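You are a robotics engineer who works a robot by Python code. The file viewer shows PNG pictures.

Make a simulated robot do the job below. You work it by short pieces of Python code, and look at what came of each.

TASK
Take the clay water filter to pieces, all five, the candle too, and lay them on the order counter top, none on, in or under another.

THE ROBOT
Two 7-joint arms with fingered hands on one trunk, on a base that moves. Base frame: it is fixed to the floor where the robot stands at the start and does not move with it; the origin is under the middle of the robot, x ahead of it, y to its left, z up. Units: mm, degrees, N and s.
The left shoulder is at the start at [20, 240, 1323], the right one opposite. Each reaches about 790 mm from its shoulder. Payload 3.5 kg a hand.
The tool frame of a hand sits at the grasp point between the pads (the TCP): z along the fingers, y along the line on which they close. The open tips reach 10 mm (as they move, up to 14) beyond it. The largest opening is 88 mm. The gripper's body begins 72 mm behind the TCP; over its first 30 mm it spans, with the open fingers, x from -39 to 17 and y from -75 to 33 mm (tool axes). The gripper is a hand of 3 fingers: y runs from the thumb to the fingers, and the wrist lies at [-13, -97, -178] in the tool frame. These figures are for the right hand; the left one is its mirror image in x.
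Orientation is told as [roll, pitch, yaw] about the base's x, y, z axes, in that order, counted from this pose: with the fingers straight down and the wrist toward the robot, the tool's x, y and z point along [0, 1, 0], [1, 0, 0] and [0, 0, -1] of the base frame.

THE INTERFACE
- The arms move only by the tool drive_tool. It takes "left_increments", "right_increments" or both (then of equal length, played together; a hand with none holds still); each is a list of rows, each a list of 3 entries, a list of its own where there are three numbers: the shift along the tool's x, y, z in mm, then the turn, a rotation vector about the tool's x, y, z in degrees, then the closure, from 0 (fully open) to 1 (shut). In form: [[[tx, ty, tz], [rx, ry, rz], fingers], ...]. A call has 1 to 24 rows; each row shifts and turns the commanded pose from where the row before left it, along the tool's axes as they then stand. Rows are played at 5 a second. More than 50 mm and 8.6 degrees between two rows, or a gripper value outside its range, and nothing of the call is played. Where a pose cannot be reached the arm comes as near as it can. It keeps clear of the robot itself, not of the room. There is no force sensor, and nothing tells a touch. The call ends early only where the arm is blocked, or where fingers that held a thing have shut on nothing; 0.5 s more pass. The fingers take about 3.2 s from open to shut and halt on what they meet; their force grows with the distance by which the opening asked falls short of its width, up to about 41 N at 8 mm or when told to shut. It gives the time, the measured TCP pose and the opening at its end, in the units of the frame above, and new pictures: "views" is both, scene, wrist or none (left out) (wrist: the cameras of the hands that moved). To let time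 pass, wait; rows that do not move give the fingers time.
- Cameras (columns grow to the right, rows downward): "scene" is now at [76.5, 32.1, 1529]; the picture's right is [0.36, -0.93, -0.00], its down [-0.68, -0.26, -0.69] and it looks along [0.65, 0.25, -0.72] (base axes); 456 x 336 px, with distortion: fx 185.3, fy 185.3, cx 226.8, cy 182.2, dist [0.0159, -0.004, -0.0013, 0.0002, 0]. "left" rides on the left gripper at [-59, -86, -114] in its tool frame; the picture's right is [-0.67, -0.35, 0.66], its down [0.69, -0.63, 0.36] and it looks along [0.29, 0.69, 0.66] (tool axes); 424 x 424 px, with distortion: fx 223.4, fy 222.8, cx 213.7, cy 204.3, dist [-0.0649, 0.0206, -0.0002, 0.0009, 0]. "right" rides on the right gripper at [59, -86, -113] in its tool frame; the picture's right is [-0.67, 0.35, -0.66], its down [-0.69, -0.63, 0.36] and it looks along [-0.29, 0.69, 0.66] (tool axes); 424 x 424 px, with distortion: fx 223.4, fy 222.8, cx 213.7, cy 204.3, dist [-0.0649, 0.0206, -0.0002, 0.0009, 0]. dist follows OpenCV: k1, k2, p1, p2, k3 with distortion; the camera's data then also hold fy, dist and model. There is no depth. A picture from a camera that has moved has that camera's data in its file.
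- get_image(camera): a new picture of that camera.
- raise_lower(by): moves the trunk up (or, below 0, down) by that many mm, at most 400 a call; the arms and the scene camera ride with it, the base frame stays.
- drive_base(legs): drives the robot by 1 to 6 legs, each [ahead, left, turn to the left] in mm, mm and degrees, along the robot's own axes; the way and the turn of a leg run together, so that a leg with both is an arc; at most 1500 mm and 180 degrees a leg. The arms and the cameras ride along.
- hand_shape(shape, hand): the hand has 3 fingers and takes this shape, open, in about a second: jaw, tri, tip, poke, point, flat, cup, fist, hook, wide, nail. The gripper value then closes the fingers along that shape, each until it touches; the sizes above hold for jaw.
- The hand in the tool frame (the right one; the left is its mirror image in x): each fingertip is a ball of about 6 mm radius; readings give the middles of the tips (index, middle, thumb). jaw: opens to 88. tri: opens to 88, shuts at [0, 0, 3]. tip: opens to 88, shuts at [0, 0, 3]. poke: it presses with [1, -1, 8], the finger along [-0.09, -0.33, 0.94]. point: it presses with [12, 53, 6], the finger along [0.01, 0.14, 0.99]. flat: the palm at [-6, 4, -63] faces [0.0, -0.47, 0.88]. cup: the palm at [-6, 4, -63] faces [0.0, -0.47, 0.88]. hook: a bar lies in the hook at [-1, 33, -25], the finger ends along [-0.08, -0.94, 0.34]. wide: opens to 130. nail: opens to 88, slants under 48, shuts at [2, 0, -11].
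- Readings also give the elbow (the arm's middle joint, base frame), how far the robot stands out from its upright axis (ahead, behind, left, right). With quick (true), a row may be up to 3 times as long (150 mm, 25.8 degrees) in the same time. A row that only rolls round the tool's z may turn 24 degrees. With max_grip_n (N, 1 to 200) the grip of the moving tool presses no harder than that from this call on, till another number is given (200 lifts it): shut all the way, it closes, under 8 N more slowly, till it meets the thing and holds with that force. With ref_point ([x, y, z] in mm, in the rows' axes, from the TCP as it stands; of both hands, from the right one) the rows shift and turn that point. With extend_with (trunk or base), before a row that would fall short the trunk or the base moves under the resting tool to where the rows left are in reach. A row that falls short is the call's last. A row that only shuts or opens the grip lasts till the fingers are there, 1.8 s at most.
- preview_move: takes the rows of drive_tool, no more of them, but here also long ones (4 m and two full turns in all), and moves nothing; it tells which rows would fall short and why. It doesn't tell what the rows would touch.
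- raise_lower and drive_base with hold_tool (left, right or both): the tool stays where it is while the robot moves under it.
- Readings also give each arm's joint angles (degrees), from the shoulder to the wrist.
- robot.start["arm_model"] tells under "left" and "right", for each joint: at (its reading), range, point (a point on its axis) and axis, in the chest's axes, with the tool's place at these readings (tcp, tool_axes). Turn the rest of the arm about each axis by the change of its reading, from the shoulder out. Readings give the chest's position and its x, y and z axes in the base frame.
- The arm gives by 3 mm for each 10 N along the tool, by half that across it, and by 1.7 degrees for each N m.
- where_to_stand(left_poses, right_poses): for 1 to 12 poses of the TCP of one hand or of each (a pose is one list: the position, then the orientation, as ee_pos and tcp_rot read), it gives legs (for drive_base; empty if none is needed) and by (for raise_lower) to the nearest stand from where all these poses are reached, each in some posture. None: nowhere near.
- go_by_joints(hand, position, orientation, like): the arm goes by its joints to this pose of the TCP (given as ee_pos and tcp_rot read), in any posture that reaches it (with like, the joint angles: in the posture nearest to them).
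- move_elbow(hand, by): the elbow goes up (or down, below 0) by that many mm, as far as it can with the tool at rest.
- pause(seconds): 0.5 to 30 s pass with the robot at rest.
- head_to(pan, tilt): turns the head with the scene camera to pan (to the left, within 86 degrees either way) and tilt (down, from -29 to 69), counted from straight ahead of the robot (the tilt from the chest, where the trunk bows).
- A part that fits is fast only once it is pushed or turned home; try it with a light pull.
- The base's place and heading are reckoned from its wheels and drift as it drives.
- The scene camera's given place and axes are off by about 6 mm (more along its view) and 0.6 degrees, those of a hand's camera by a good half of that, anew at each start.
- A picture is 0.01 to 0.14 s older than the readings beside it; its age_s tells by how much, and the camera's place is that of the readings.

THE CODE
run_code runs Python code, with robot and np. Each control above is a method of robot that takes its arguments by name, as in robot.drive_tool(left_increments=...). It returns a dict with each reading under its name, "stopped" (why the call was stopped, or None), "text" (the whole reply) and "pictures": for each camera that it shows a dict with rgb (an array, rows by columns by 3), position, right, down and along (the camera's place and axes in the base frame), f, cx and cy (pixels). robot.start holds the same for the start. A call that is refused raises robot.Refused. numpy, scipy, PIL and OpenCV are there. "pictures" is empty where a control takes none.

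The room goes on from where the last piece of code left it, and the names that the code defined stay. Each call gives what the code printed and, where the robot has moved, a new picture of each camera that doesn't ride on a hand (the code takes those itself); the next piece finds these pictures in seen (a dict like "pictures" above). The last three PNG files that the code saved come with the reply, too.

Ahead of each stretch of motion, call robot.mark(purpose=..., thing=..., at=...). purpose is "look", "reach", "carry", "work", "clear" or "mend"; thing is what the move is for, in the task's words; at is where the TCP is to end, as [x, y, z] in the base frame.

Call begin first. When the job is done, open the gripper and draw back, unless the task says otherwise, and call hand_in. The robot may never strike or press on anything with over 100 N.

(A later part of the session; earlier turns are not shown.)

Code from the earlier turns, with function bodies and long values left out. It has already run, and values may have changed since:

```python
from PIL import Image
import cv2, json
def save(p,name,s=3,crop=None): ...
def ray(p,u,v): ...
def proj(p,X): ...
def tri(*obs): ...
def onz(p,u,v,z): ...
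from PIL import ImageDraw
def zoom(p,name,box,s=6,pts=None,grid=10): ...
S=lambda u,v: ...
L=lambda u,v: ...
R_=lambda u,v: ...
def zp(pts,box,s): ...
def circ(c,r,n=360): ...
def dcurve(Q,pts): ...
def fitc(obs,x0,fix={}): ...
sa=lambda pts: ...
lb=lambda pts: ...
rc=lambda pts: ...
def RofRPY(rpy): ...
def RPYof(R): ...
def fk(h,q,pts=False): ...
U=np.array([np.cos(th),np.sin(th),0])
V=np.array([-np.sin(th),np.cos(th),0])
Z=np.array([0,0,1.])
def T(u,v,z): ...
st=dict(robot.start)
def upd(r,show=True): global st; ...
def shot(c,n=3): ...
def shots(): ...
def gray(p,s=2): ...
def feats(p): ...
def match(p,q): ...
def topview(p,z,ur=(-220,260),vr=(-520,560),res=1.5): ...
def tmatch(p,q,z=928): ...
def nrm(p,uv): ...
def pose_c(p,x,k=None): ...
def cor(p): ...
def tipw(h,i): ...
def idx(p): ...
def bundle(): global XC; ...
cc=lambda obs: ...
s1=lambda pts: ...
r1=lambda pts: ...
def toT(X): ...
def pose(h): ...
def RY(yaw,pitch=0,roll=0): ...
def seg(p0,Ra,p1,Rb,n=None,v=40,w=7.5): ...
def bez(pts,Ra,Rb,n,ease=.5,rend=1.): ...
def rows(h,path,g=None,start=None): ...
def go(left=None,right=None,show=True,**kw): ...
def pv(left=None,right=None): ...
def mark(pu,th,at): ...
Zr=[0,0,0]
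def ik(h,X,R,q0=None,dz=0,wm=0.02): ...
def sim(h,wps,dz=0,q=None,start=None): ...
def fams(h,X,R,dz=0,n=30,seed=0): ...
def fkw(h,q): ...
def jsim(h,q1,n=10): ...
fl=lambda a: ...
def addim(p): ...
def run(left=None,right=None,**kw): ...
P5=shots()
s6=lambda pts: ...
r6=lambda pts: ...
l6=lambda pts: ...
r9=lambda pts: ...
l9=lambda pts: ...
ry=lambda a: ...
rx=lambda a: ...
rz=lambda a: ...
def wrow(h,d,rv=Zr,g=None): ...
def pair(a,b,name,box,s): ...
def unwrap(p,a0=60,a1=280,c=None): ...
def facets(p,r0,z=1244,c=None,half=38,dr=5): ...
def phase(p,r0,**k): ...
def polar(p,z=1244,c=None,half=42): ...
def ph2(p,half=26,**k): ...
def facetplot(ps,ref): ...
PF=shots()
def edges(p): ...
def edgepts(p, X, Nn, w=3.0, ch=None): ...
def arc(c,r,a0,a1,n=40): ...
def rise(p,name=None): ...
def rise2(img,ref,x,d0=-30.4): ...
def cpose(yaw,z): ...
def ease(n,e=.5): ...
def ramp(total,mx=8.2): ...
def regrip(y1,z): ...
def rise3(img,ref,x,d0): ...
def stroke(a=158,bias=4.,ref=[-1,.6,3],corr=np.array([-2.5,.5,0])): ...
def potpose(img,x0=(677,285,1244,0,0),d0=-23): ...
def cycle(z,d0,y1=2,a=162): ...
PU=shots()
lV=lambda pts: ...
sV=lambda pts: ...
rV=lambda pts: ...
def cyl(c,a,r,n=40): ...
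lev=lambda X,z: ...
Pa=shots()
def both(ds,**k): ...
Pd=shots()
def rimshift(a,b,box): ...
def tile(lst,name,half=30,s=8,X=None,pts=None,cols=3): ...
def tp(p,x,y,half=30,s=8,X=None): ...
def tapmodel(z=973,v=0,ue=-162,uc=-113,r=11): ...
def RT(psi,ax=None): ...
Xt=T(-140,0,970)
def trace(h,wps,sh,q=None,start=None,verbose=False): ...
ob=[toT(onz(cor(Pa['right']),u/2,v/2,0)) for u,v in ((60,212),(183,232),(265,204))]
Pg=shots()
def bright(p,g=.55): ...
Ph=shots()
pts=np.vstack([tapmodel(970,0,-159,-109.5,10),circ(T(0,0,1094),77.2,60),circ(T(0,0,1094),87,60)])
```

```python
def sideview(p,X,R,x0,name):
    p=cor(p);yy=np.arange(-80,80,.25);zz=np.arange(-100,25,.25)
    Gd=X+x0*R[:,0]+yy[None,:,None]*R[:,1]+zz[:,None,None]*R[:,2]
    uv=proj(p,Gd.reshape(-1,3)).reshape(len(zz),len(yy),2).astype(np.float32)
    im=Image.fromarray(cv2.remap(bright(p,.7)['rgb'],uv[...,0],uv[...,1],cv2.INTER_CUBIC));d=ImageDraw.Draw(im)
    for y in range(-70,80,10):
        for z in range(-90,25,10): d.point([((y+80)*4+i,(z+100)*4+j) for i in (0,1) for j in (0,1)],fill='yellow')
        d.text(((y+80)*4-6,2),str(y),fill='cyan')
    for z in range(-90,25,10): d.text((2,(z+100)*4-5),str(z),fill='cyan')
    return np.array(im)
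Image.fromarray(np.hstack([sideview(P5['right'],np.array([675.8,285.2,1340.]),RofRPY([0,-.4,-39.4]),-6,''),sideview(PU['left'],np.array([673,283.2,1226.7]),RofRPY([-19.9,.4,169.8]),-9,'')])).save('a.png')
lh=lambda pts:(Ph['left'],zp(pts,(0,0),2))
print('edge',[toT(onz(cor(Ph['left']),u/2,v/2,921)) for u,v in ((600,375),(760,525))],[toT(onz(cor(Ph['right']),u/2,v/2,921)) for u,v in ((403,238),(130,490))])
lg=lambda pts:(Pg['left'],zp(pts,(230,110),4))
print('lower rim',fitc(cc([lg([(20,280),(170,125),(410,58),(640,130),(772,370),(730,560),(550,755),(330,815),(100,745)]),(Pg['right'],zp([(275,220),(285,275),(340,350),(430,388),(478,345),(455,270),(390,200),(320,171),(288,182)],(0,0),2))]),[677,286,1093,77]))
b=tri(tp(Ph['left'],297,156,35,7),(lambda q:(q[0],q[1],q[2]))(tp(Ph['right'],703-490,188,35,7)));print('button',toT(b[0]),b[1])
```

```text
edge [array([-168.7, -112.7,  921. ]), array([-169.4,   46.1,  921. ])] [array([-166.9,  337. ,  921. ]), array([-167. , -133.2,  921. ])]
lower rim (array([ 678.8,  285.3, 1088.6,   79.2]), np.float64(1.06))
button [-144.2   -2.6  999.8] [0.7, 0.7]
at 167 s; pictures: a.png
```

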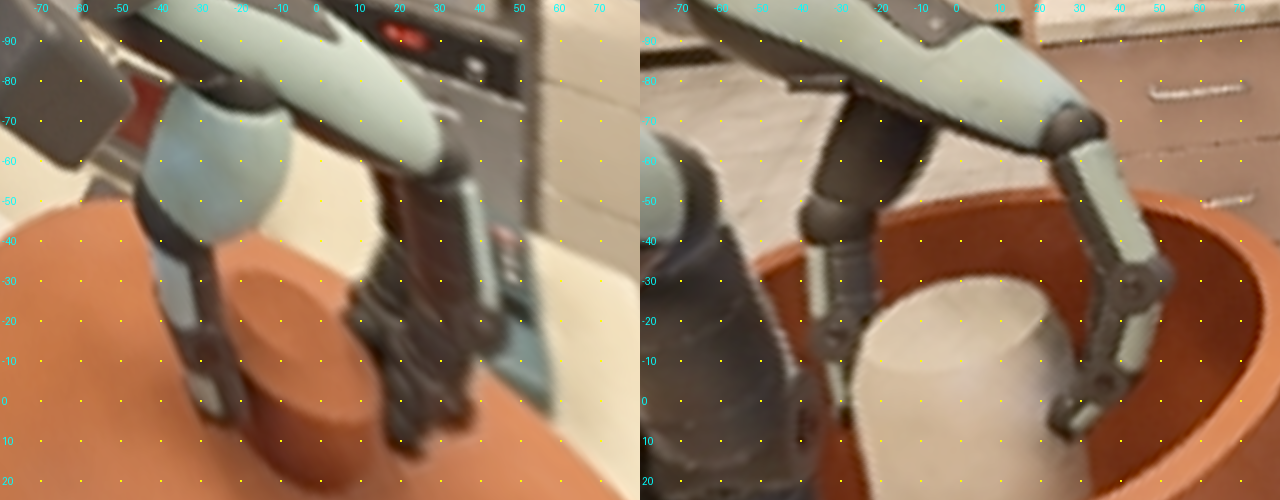

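```python
TV,TZ=-1.5,970.
def tpose(psi,u):
    R=RT(psi)@rx(-8);return T(u,TV,TZ)-R@np.array([-1.5,0,3]),R
CL=T(.8,-1.5,0);er=np.cos(np.radians(120))*U+np.sin(np.radians(120))*V;gL=CL+85*er
p,R=pose('left');pl=bez([p,gL+1150*Z,gL+1150*Z,gL+1125*Z],R,RY(-60),8,.5)+bez([gL+1125*Z,gL+1074*Z],RY(-60),RY(-60),6,.7)
p,R=pose('right');X1,R1=tpose(180,-180)
pr=bez([p,T(-200,-110,1130),T(-235,-5,1000),X1-35*U,X1],R,R1,14,.4)
mark('reach','tap',tpose(180,-142.5)[0])
rr_=rows('right',pr,[.55]*14);print(max(np.linalg.norm(r[1]) for r in rr_))
run(rows('left',pl,[.55]*14),rr_)
go(left=[[Zr,Zr,1.]],max_grip_n=30);print(st['left_fingertips'])
Pi=shots()
pts=tapmodel(TZ,TV,-157,-109,10)
zoom(cor(Pi['left']),'a.png',(0,0,424,424),2);zoom(cor(Pi['right']),'b.png',(0,0,424,424),2,pts=pts)
tile([Pi['left'],Pi['right'],Pi['scene']],'c.png',half=48,s=6,pts=pts)
```

```text
7.69142793212756
t 170.4 stopped: None
left [629.5, 354.2, 1073.2] [-0.2, 0.2, -54.6] gap 39.6 q [82.8, 23.4, -51.3, 62.0, 101.4, -78.9, 11.6] elb [361.8, 620.7, 1195.9]
right [492.9, 264.7, 966.0] [-90.0, 0.0, 103.5] gap 38.9 q [-4.0, 17.1, -14.3, 119.0, 82.5, -33.9, -136.5] elb [84.4, 14.5, 926.1]
t 172.7 stopped: None
left [629.4, 354.2, 1073.0] [-0.2, 0.2, -54.6] gap 0.9 q [82.7, 23.4, -51.3, 62.0, 101.3, -78.9, 11.6] elb [361.8, 620.7, 1195.9]
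right [492.6, 264.7, 966.4] [-90.0, 0.1, 103.6] gap 38.9 q [-4.0, 17.1, -14.2, 119.1, 82.4, -34.1, -136.3] elb [85.6, 14.1, 927.5]
[[-4.6, 6.7, 4.4], [8.9, 4.8, 2.5], [-0.6, -7.2, 1.5]]
at 173 s; pictures: scene, a.png, b.png, c.png
```

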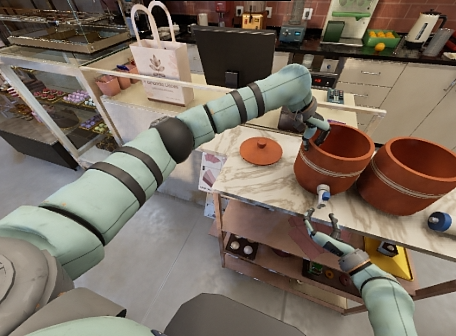

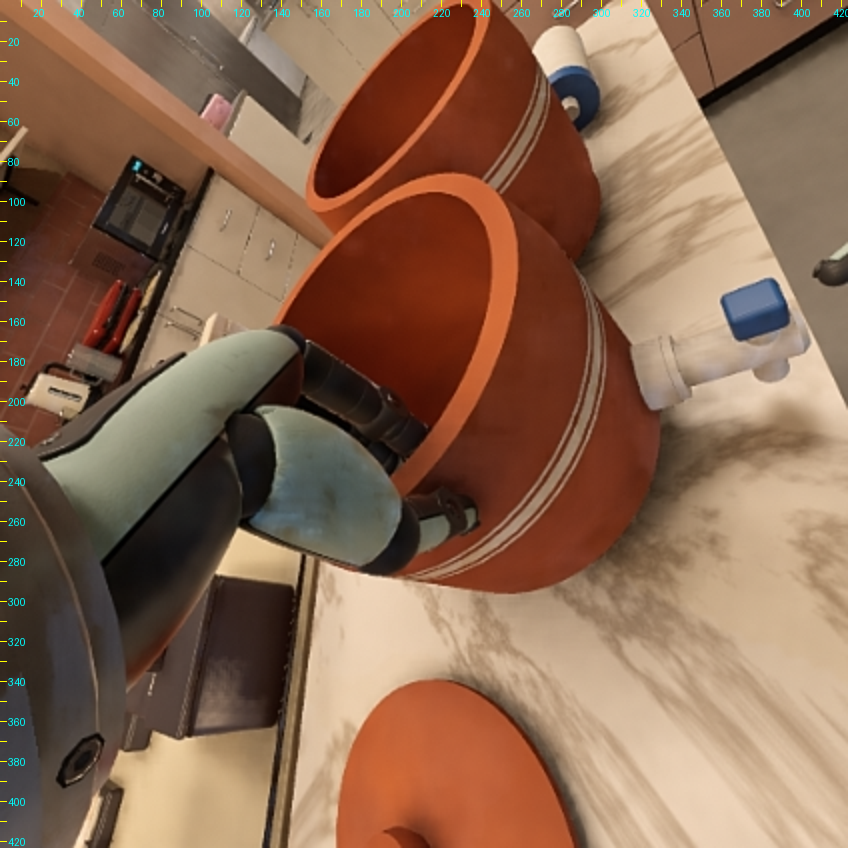

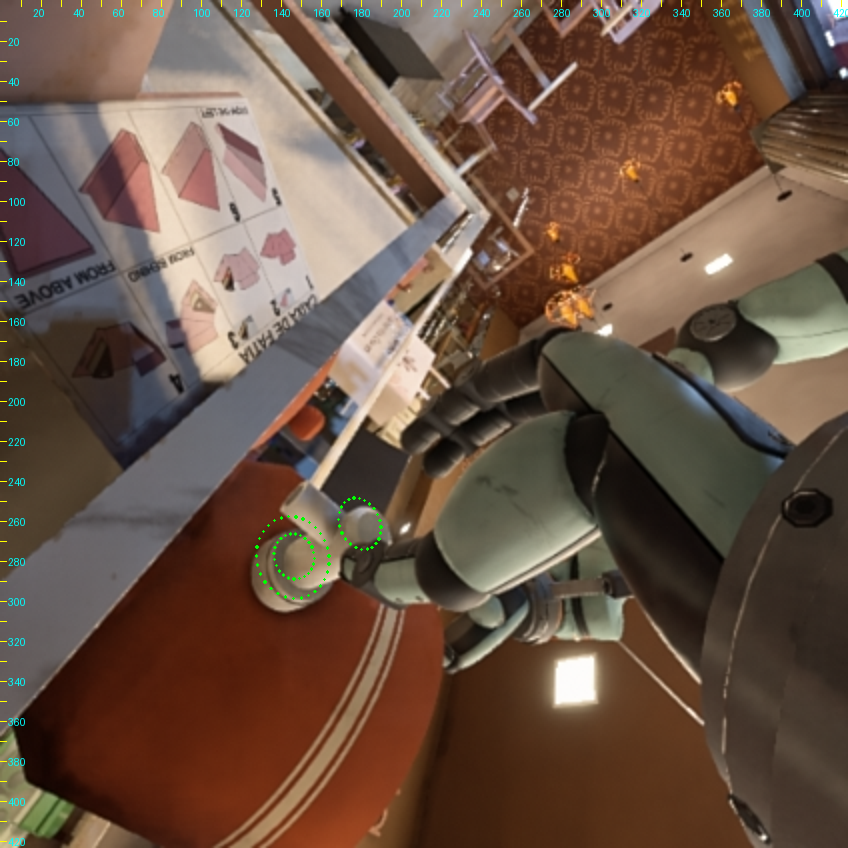

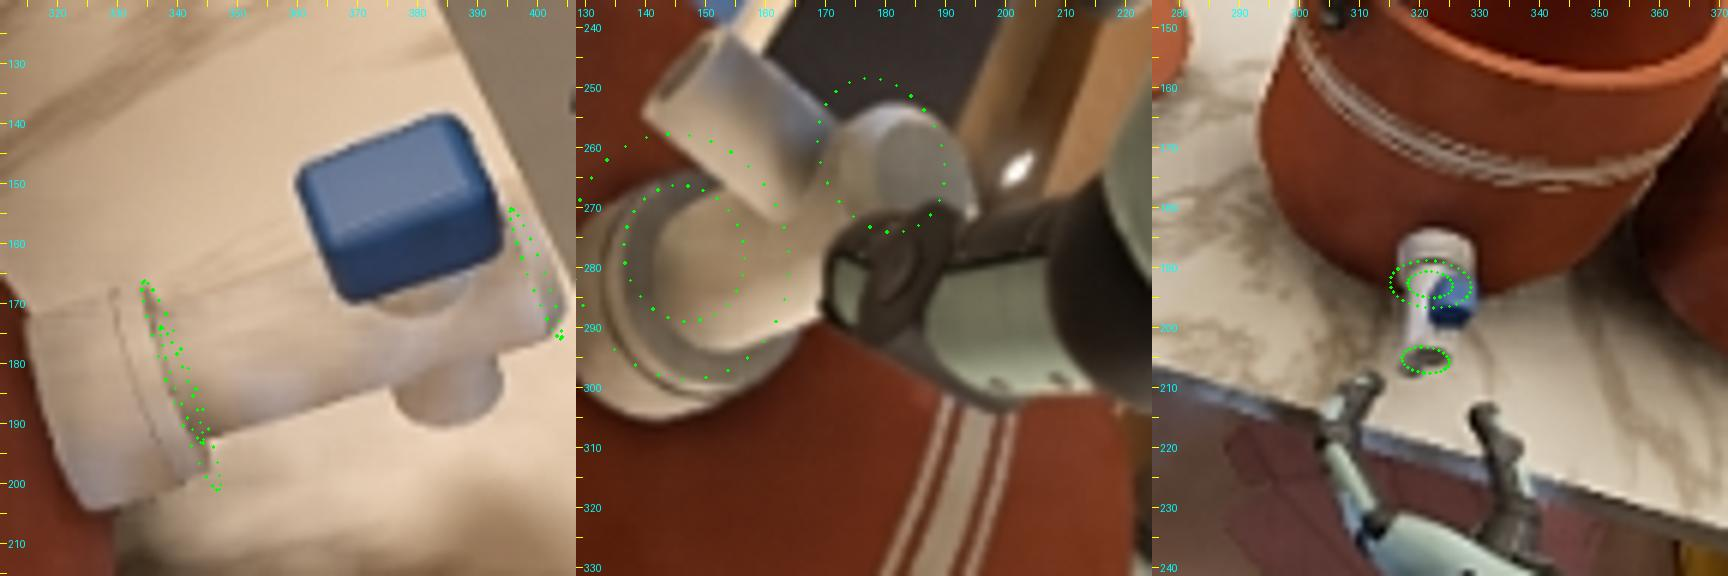

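```python
a=tri((cor(Pi['right']),150.7,281.5),(cor(Pi['left']),340.3,182));b=tri((cor(Pi['right']),184,262.5),(cor(Pi['left']),402,163))
print(toT(a[0]),a[1],toT(b[0]),b[1]);print(toT(st['right_ee_pos']),toT(X1))
o,d=ray(cor(Pi['right']),150.7,281.5);print(toT(o+d*((T(-109,0,0)-o)@U)/(d@U)))
o,d=ray(cor(Pi['right']),184,262.5);print(toT(o+d*((T(-158.5,0,0)-o)@U)/(d@U)))
```

```text
[-109.3   -1.6  974.6] [0.8, 0.8] [-158.7   -1.1  972.9] [0.0, 0.0]
[-185.4   -3.3  966.4] [-183.    -1.9  968.5]
[-109.    -2.2  975. ]
[-158.5   -1.1  973. ]
at 173 s; pictures: none, as the robot has not moved
```

```python
print(st['right_fingertips'])
q=cor(Pi['right']);tips=np.array([tipw('right',i) for i in range(3)])
pts=np.vstack([cyl(t,t-q['position'],6,24) for t in tips])
zoom(q,'a.png',(150,190,270,310),7,pts=pts)
zoom(Pi['right'],'b.png',(150,190,270,310),7,pts=pts)
```

```text
[[4.4, 26.1, 2.8], [-10.2, 24.3, 4.1], [-0.7, -26.2, 1.9]]
at 173 s; pictures: a.png, b.png
```

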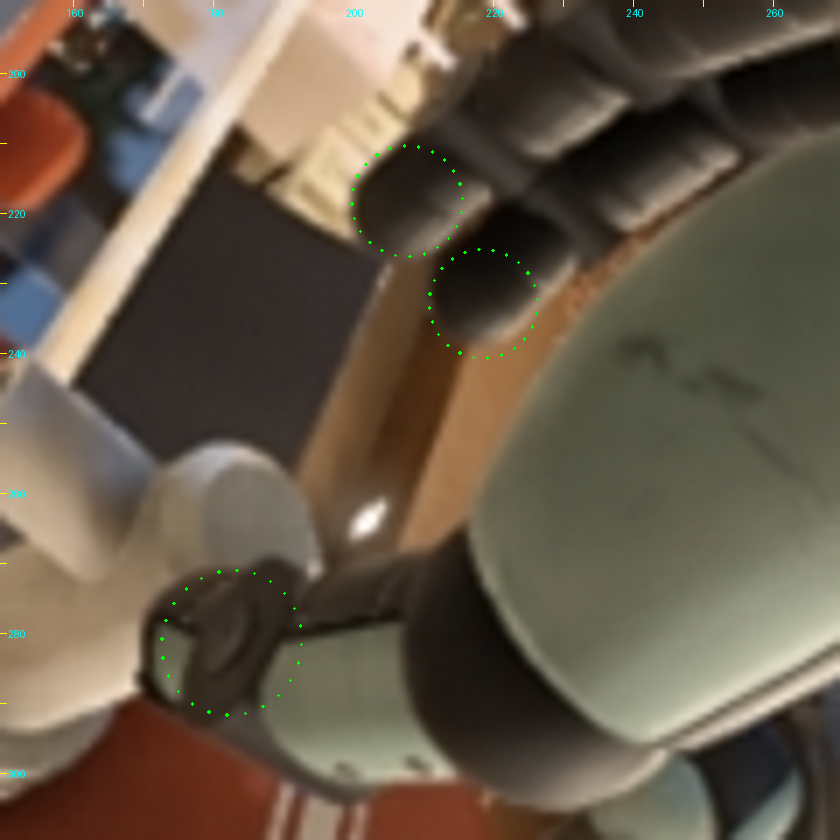

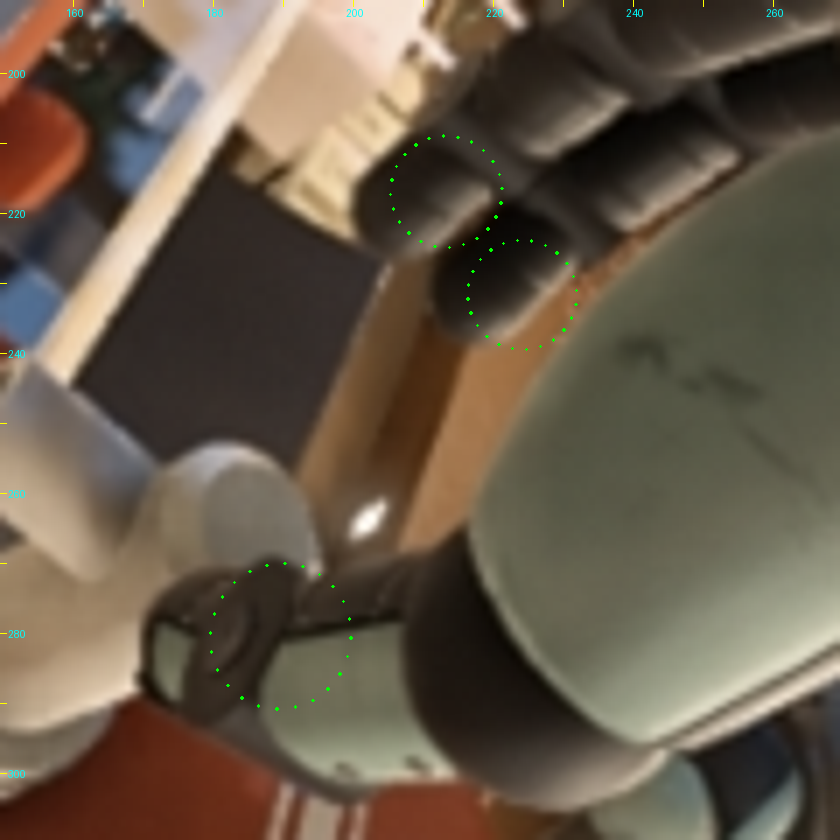

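```python
TV,TZ=-1.3,972.7
p,R=pose('right');X1,R1=tpose(180,-141)
run(right=rows('right',bez([p,X1-25*U,X1],R,R1,5,.7),[.55,.55,.55,.58,.62]),show=False);print(toT(st['right_ee_pos']),toT(X1))
go(right=[[Zr,Zr,1.]],max_grip_n=25);print(st['right_fingertips'])
Pj=shots()
zoom(Pj['left'],'a.png',(290,90,424,250),5);zoom(Pj['right'],'b.png',(110,170,290,330),5);zoom(Pj['scene'],'c.png',(280,160,380,260),8)
```

```text
[-142.6   -0.7  971.5] [-144.    -1.7  971.2]
t 176.1 stopped: None
left [629.5, 354.1, 1073.1] [-0.3, 0.2, -54.6] gap 0.0 q [82.8, 23.5, -51.3, 62.1, 101.4, -79.0, 11.8] elb [358.6, 619.9, 1197.7]
right [535.1, 271.6, 971.2] [-90.0, 0.1, 103.5] gap 15.7 q [3.5, 16.4, -13.0, 112.8, 82.5, -34.9, -134.2] elb [124.5, 24.5, 922.0]
[[4.5, 10.5, 3.2], [-8.7, 12.7, 3.2], [0.7, -15.5, 1.4]]
at 176 s; pictures: scene, a.png, b.png, c.png
```

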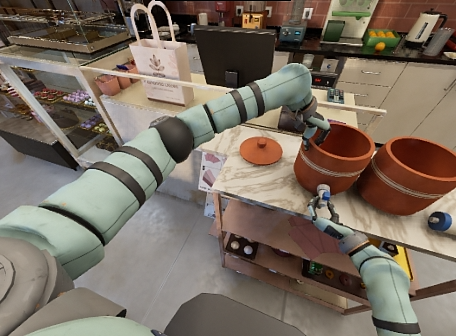

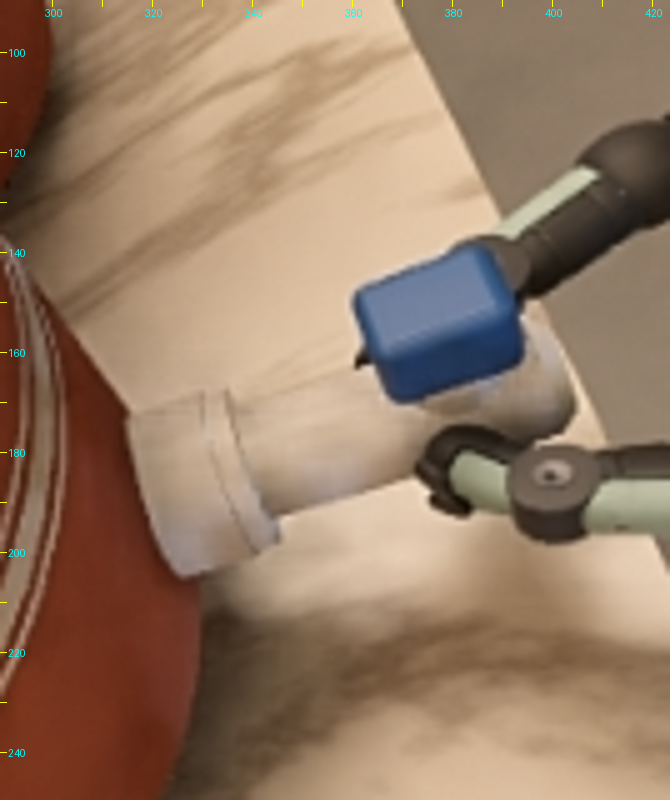

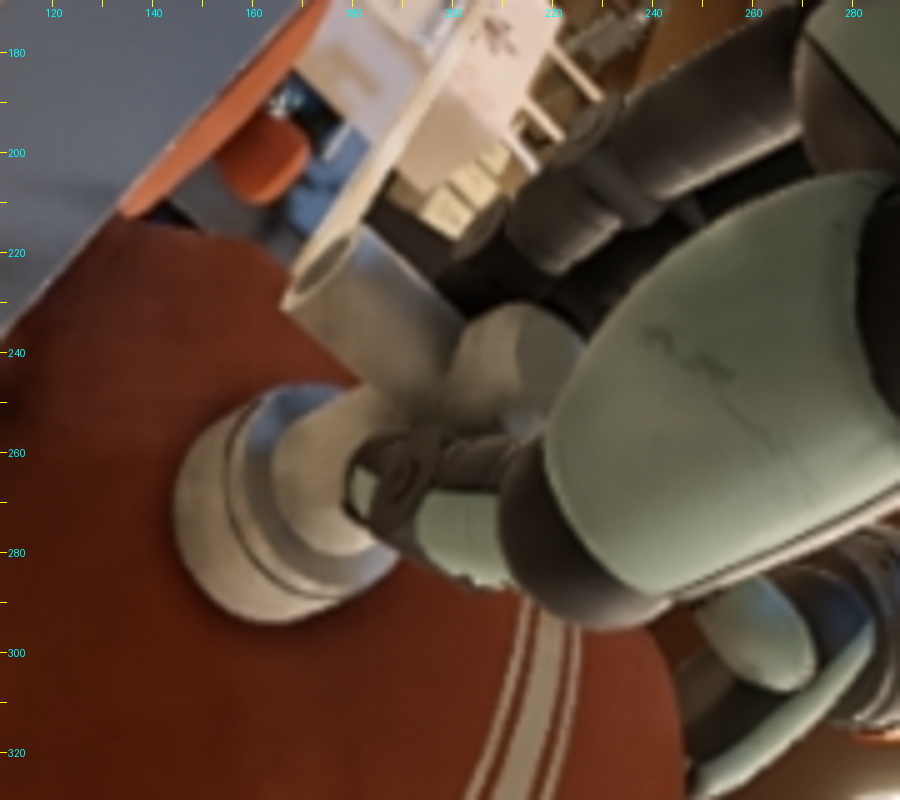

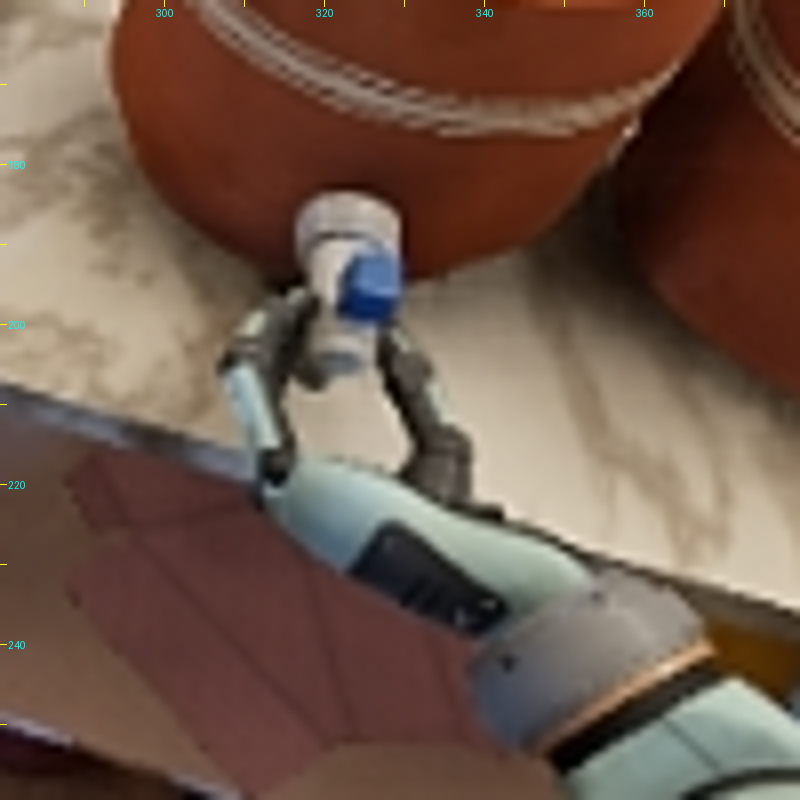

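```python
mark('work','tap',T(-146,TV,TZ))
REF=[-1.3,-.8,3]
run(right=[wrow('right',-.2*U,-a*U) for a in (3,5,6,6)],ref_point=REF);print(st['right_fingertips'])
def psi_now():
    R=pose('right')[1]@rx(8);M_=RT(0).T@R;return round(float(np.degrees(np.arctan2(M_[1,0],M_[0,0]))),1)
print(psi_now(),toT(st['right_ee_pos']))
Pk=shots()
pair(Pj['left'],Pk['left'],'a.png',(290,90,424,250),5);pair(Pj['right'],Pk['right'],'b.png',(110,170,290,330),4)
```

```text
t 177.5 stopped: None
left [629.5, 354.2, 1073.1] [-0.3, 0.2, -54.6] gap 0.0 q [82.8, 23.5, -51.3, 62.1, 101.4, -79.0, 11.8] elb [359.3, 619.1, 1195.2]
right [534.9, 271.5, 971.4] [-87.1, 19.7, 103.9] gap 11.5 q [6.3, 16.6, -13.4, 118.7, 59.8, -51.1, -116.7] elb [139.7, 26.9, 927.5]
[[2.8, 11.1, 3.5], [-10.4, 10.2, 2.7], [5.5, -13.5, 2.4]]
160.1 [-142.6   -0.7  971.4]
at 177 s; pictures: scene, a.png, b.png
```

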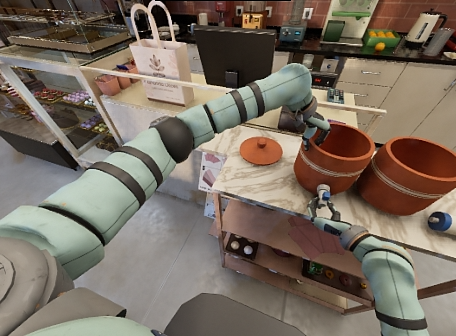

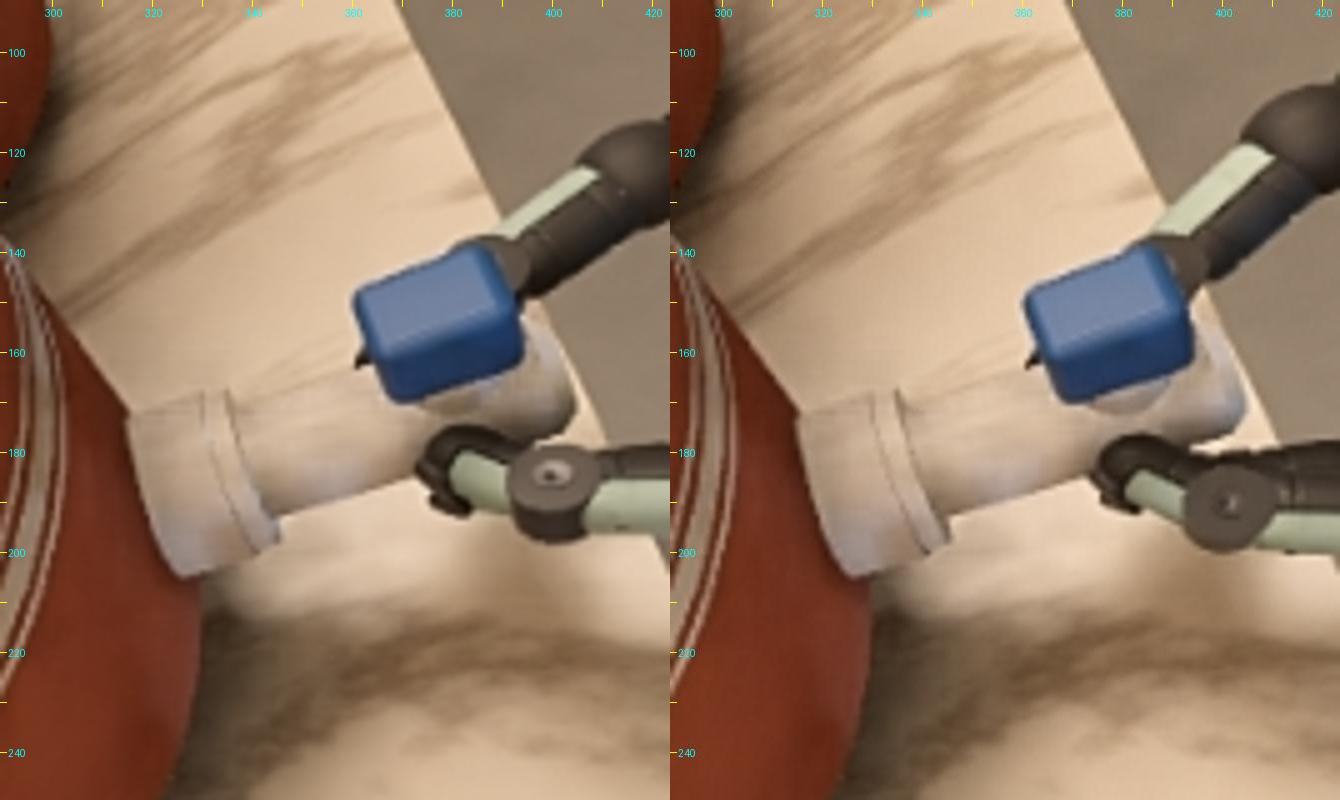

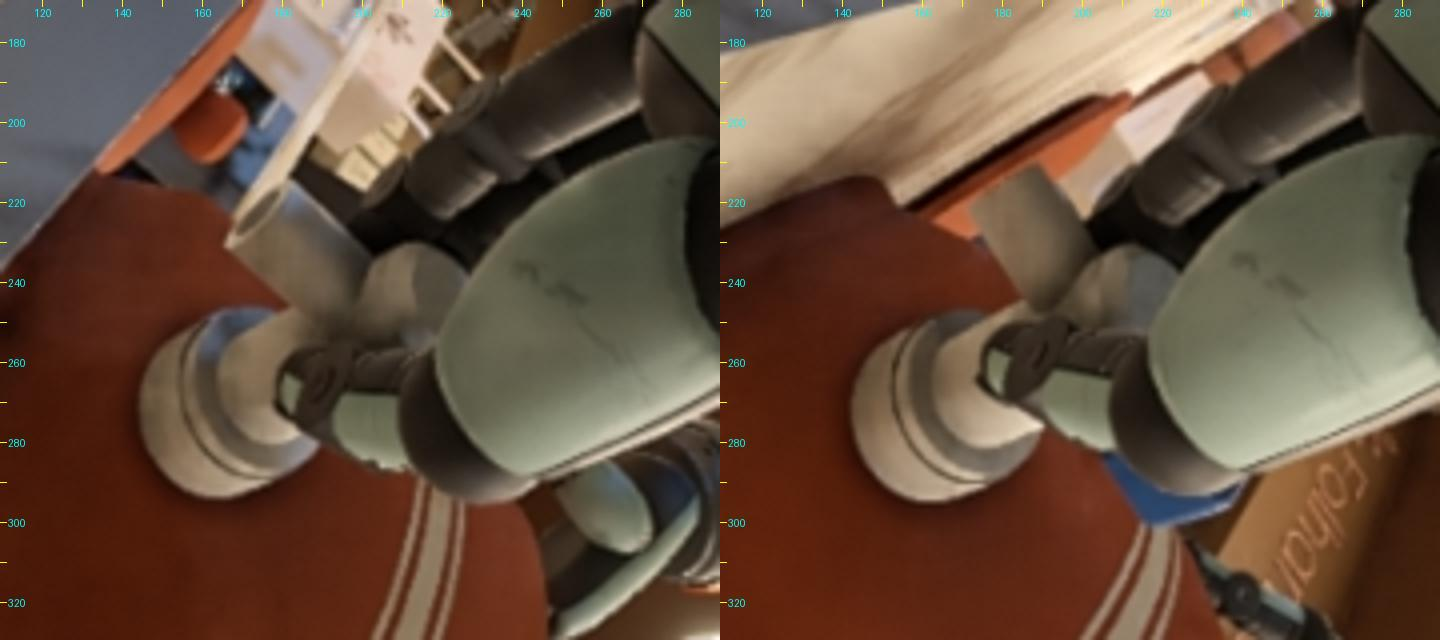

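```python
run(right=[wrow('right',Zr,-a*U) for a in (3,5,5,5)],ref_point=REF);print(st['right_fingertips'])
print(psi_now(),toT(st['right_ee_pos']))
Pl=shots()
pair(Pk['left'],Pl['left'],'a.png',(290,90,424,250),5);pair(Pk['right'],Pl['right'],'b.png',(110,170,290,330),4)
```

```text
t 178.7 stopped: None
left [629.6, 354.1, 1073.1] [-0.2, 0.2, -54.6] gap 0.0 q [82.8, 23.5, -51.3, 62.1, 101.4, -79.0, 11.8] elb [359.5, 620.1, 1196.8]
right [533.6, 272.3, 973.1] [-83.9, 37.3, 105.5] gap 11.0 q [10.0, 16.0, -15.8, 122.3, 48.8, -68.0, -109.7] elb [159.7, 30.7, 930.7]
[[3.9, 10.9, 3.1], [-10.4, 10.2, 2.7], [5.5, -13.5, 2.4]]
142.3 [-143.9    0.2  973.1]
at 179 s; pictures: scene, a.png, b.png
```

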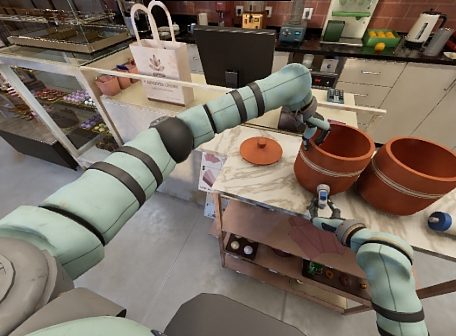

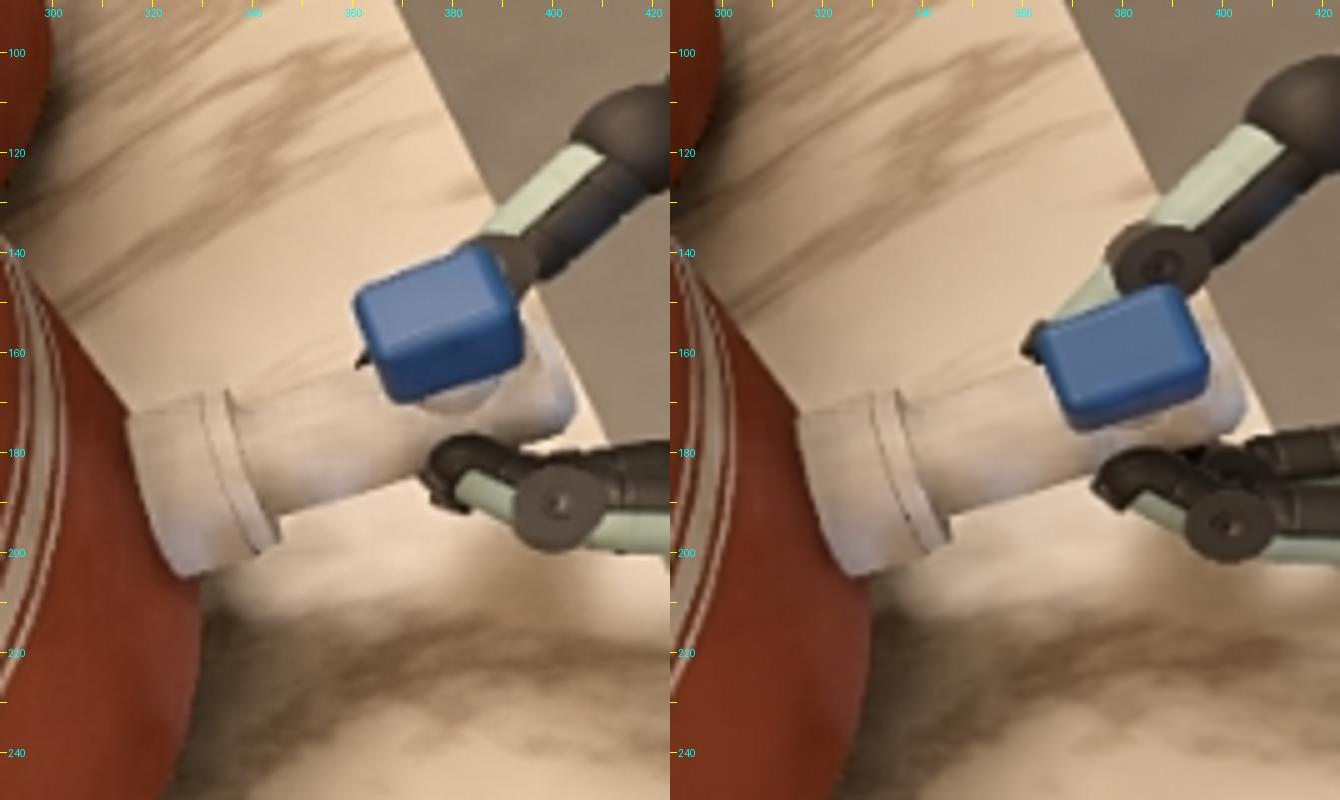

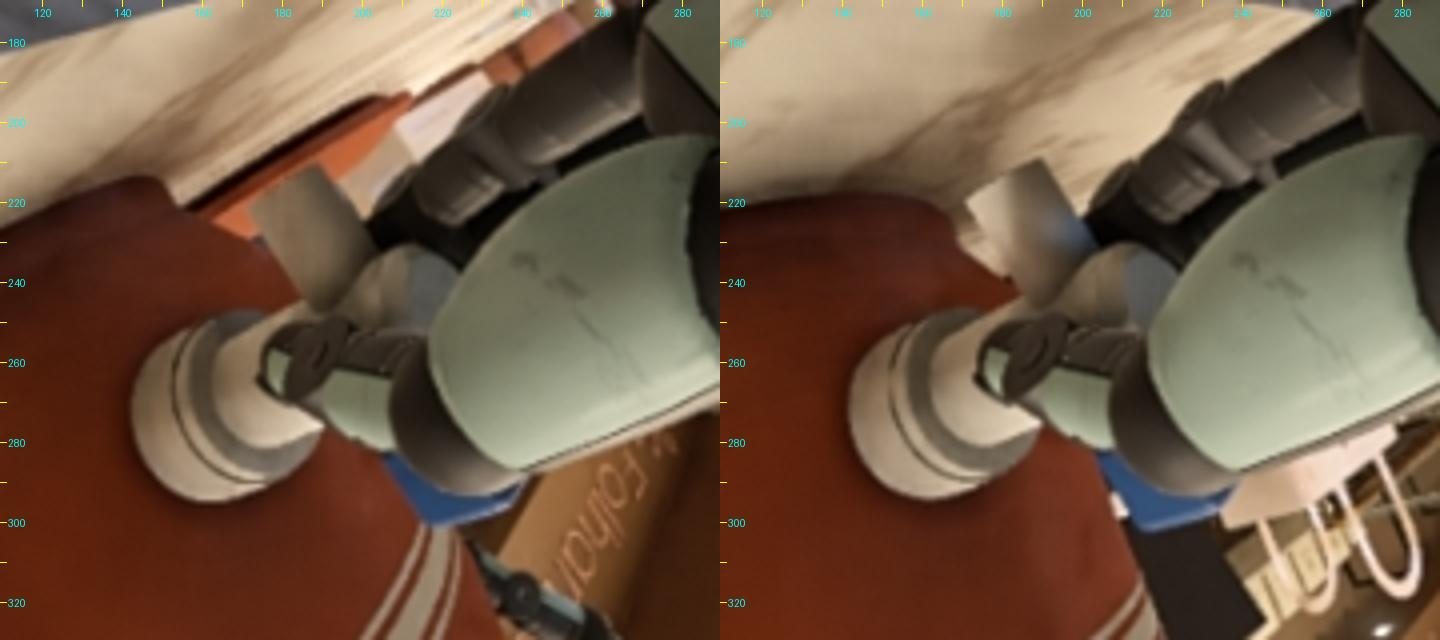

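```python
def tturn(a,extra=0.,corr=np.zeros(3),pitch=2.5):
    t=ramp(a);dt=np.diff(np.r_[0,t]);b=np.zeros(len(t));b[-3:]=extra/3
    run(right=[wrow('right',-(pitch*a/360*d+bb)*U+corr*d,-a*d*U) for d,bb in zip(dt,b)],ref_point=REF,show=False)
    p,R=pose('right');print('psi',psi_now(),'ref',toT(p+R@REF),st['right_fingertips'],st['right_joint angles'],st['stopped'])
tturn(66,corr=-.7*Z-.5*V)
Pm=shots()
pair(Pl['left'],Pm['left'],'a.png',(290,90,424,250),5);pair(Pl['right'],Pm['right'],'b.png',(110,170,290,330),4)
p,R=pose('right');a=psi_now()+22;dt=np.diff(np.r_[0,ramp(a)]);pv(right=[wrow('right',Zr,-a*d*U) for d in dt])
```

```text
psi 76.3 ref [-140.2   -0.6  974.8] [[2.9, 8.2, 2.2], [-9.7, 9.5, 2.2], [1.9, -13.6, 1.6]] [27.0, 13.2, -37.4, 117.7, 28.2, -124.9, -101.7] None
every row is in reach
right fingertips at the last pose, as now bent (base frame): [[536.0, 262.0, 977.0], [537.0, 256.0, 967.0], [537.0, 283.0, 969.0]]
at 181 s; pictures: scene, a.png, b.png
```

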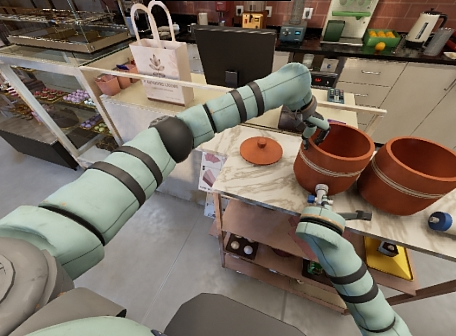

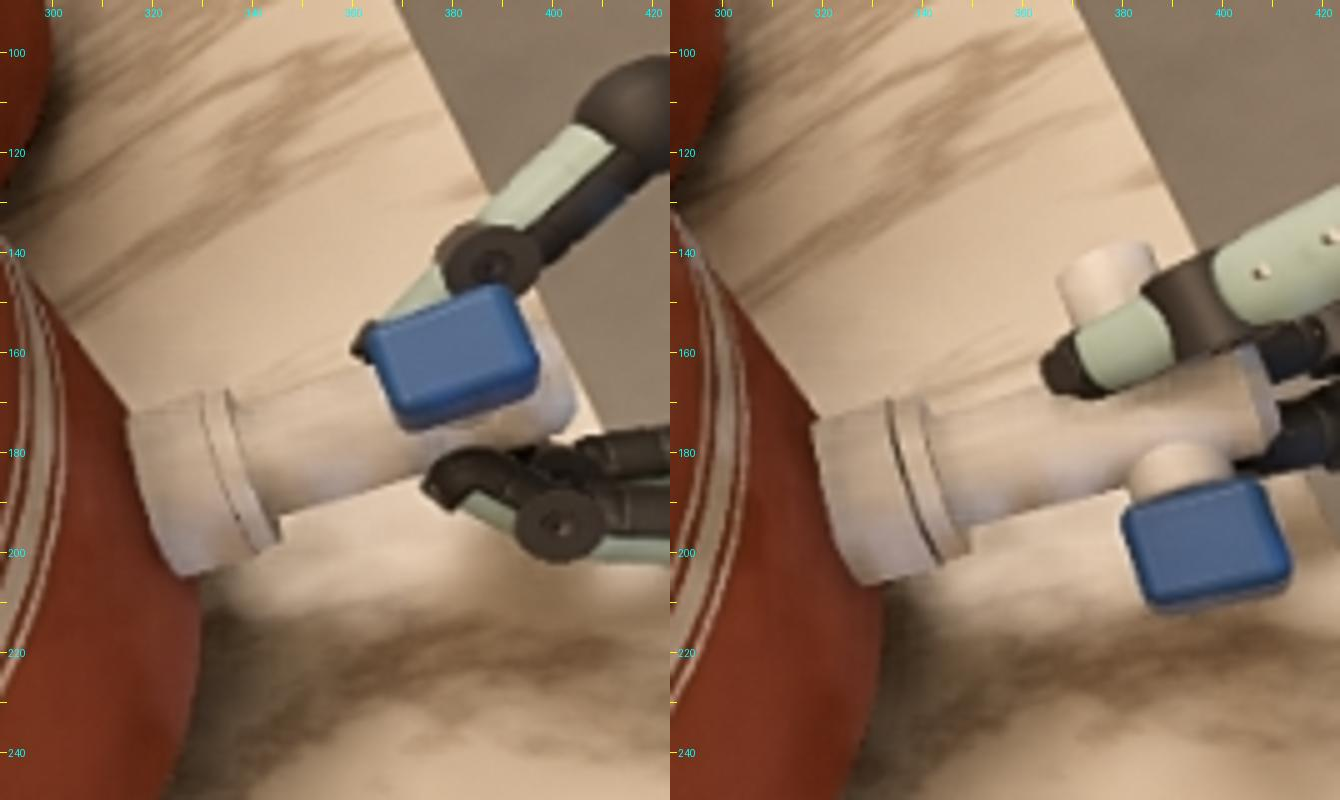

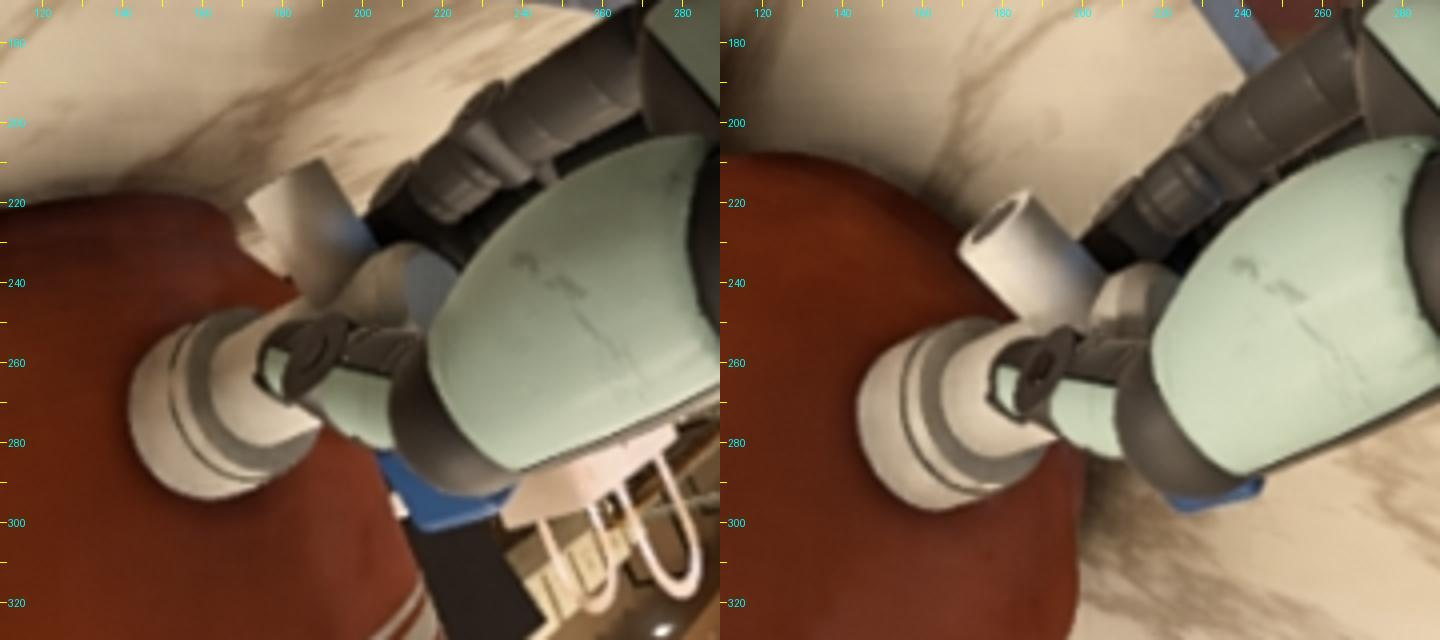

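```python
tturn(80,corr=-1.3*Z-.3*V)
Pn=shots()
pair(Pm['left'],Pn['left'],'a.png',(290,90,424,250),5);pair(Pj['right'],Pn['right'],'b.png',(110,170,290,330),4);zoom(Pn['scene'],'c.png',(260,140,380,260),7)
print(st['left_ee_pos'],st['left_tcp_rot'])
```

```text
psi -3.8 ref [-139.    -1.1  974.3] [[4.2, 9.2, 2.9], [-9.8, 7.2, 0.9], [13.0, -10.0, 0.0]] [36.6, 12.2, -62.4, 89.8, 5.4, -154.1, -120.9] None
[629.2, 357.4, 1073.0] [-0.3, 0.1, -54.6]
at 184 s; pictures: scene, a.png, b.png, c.png
```

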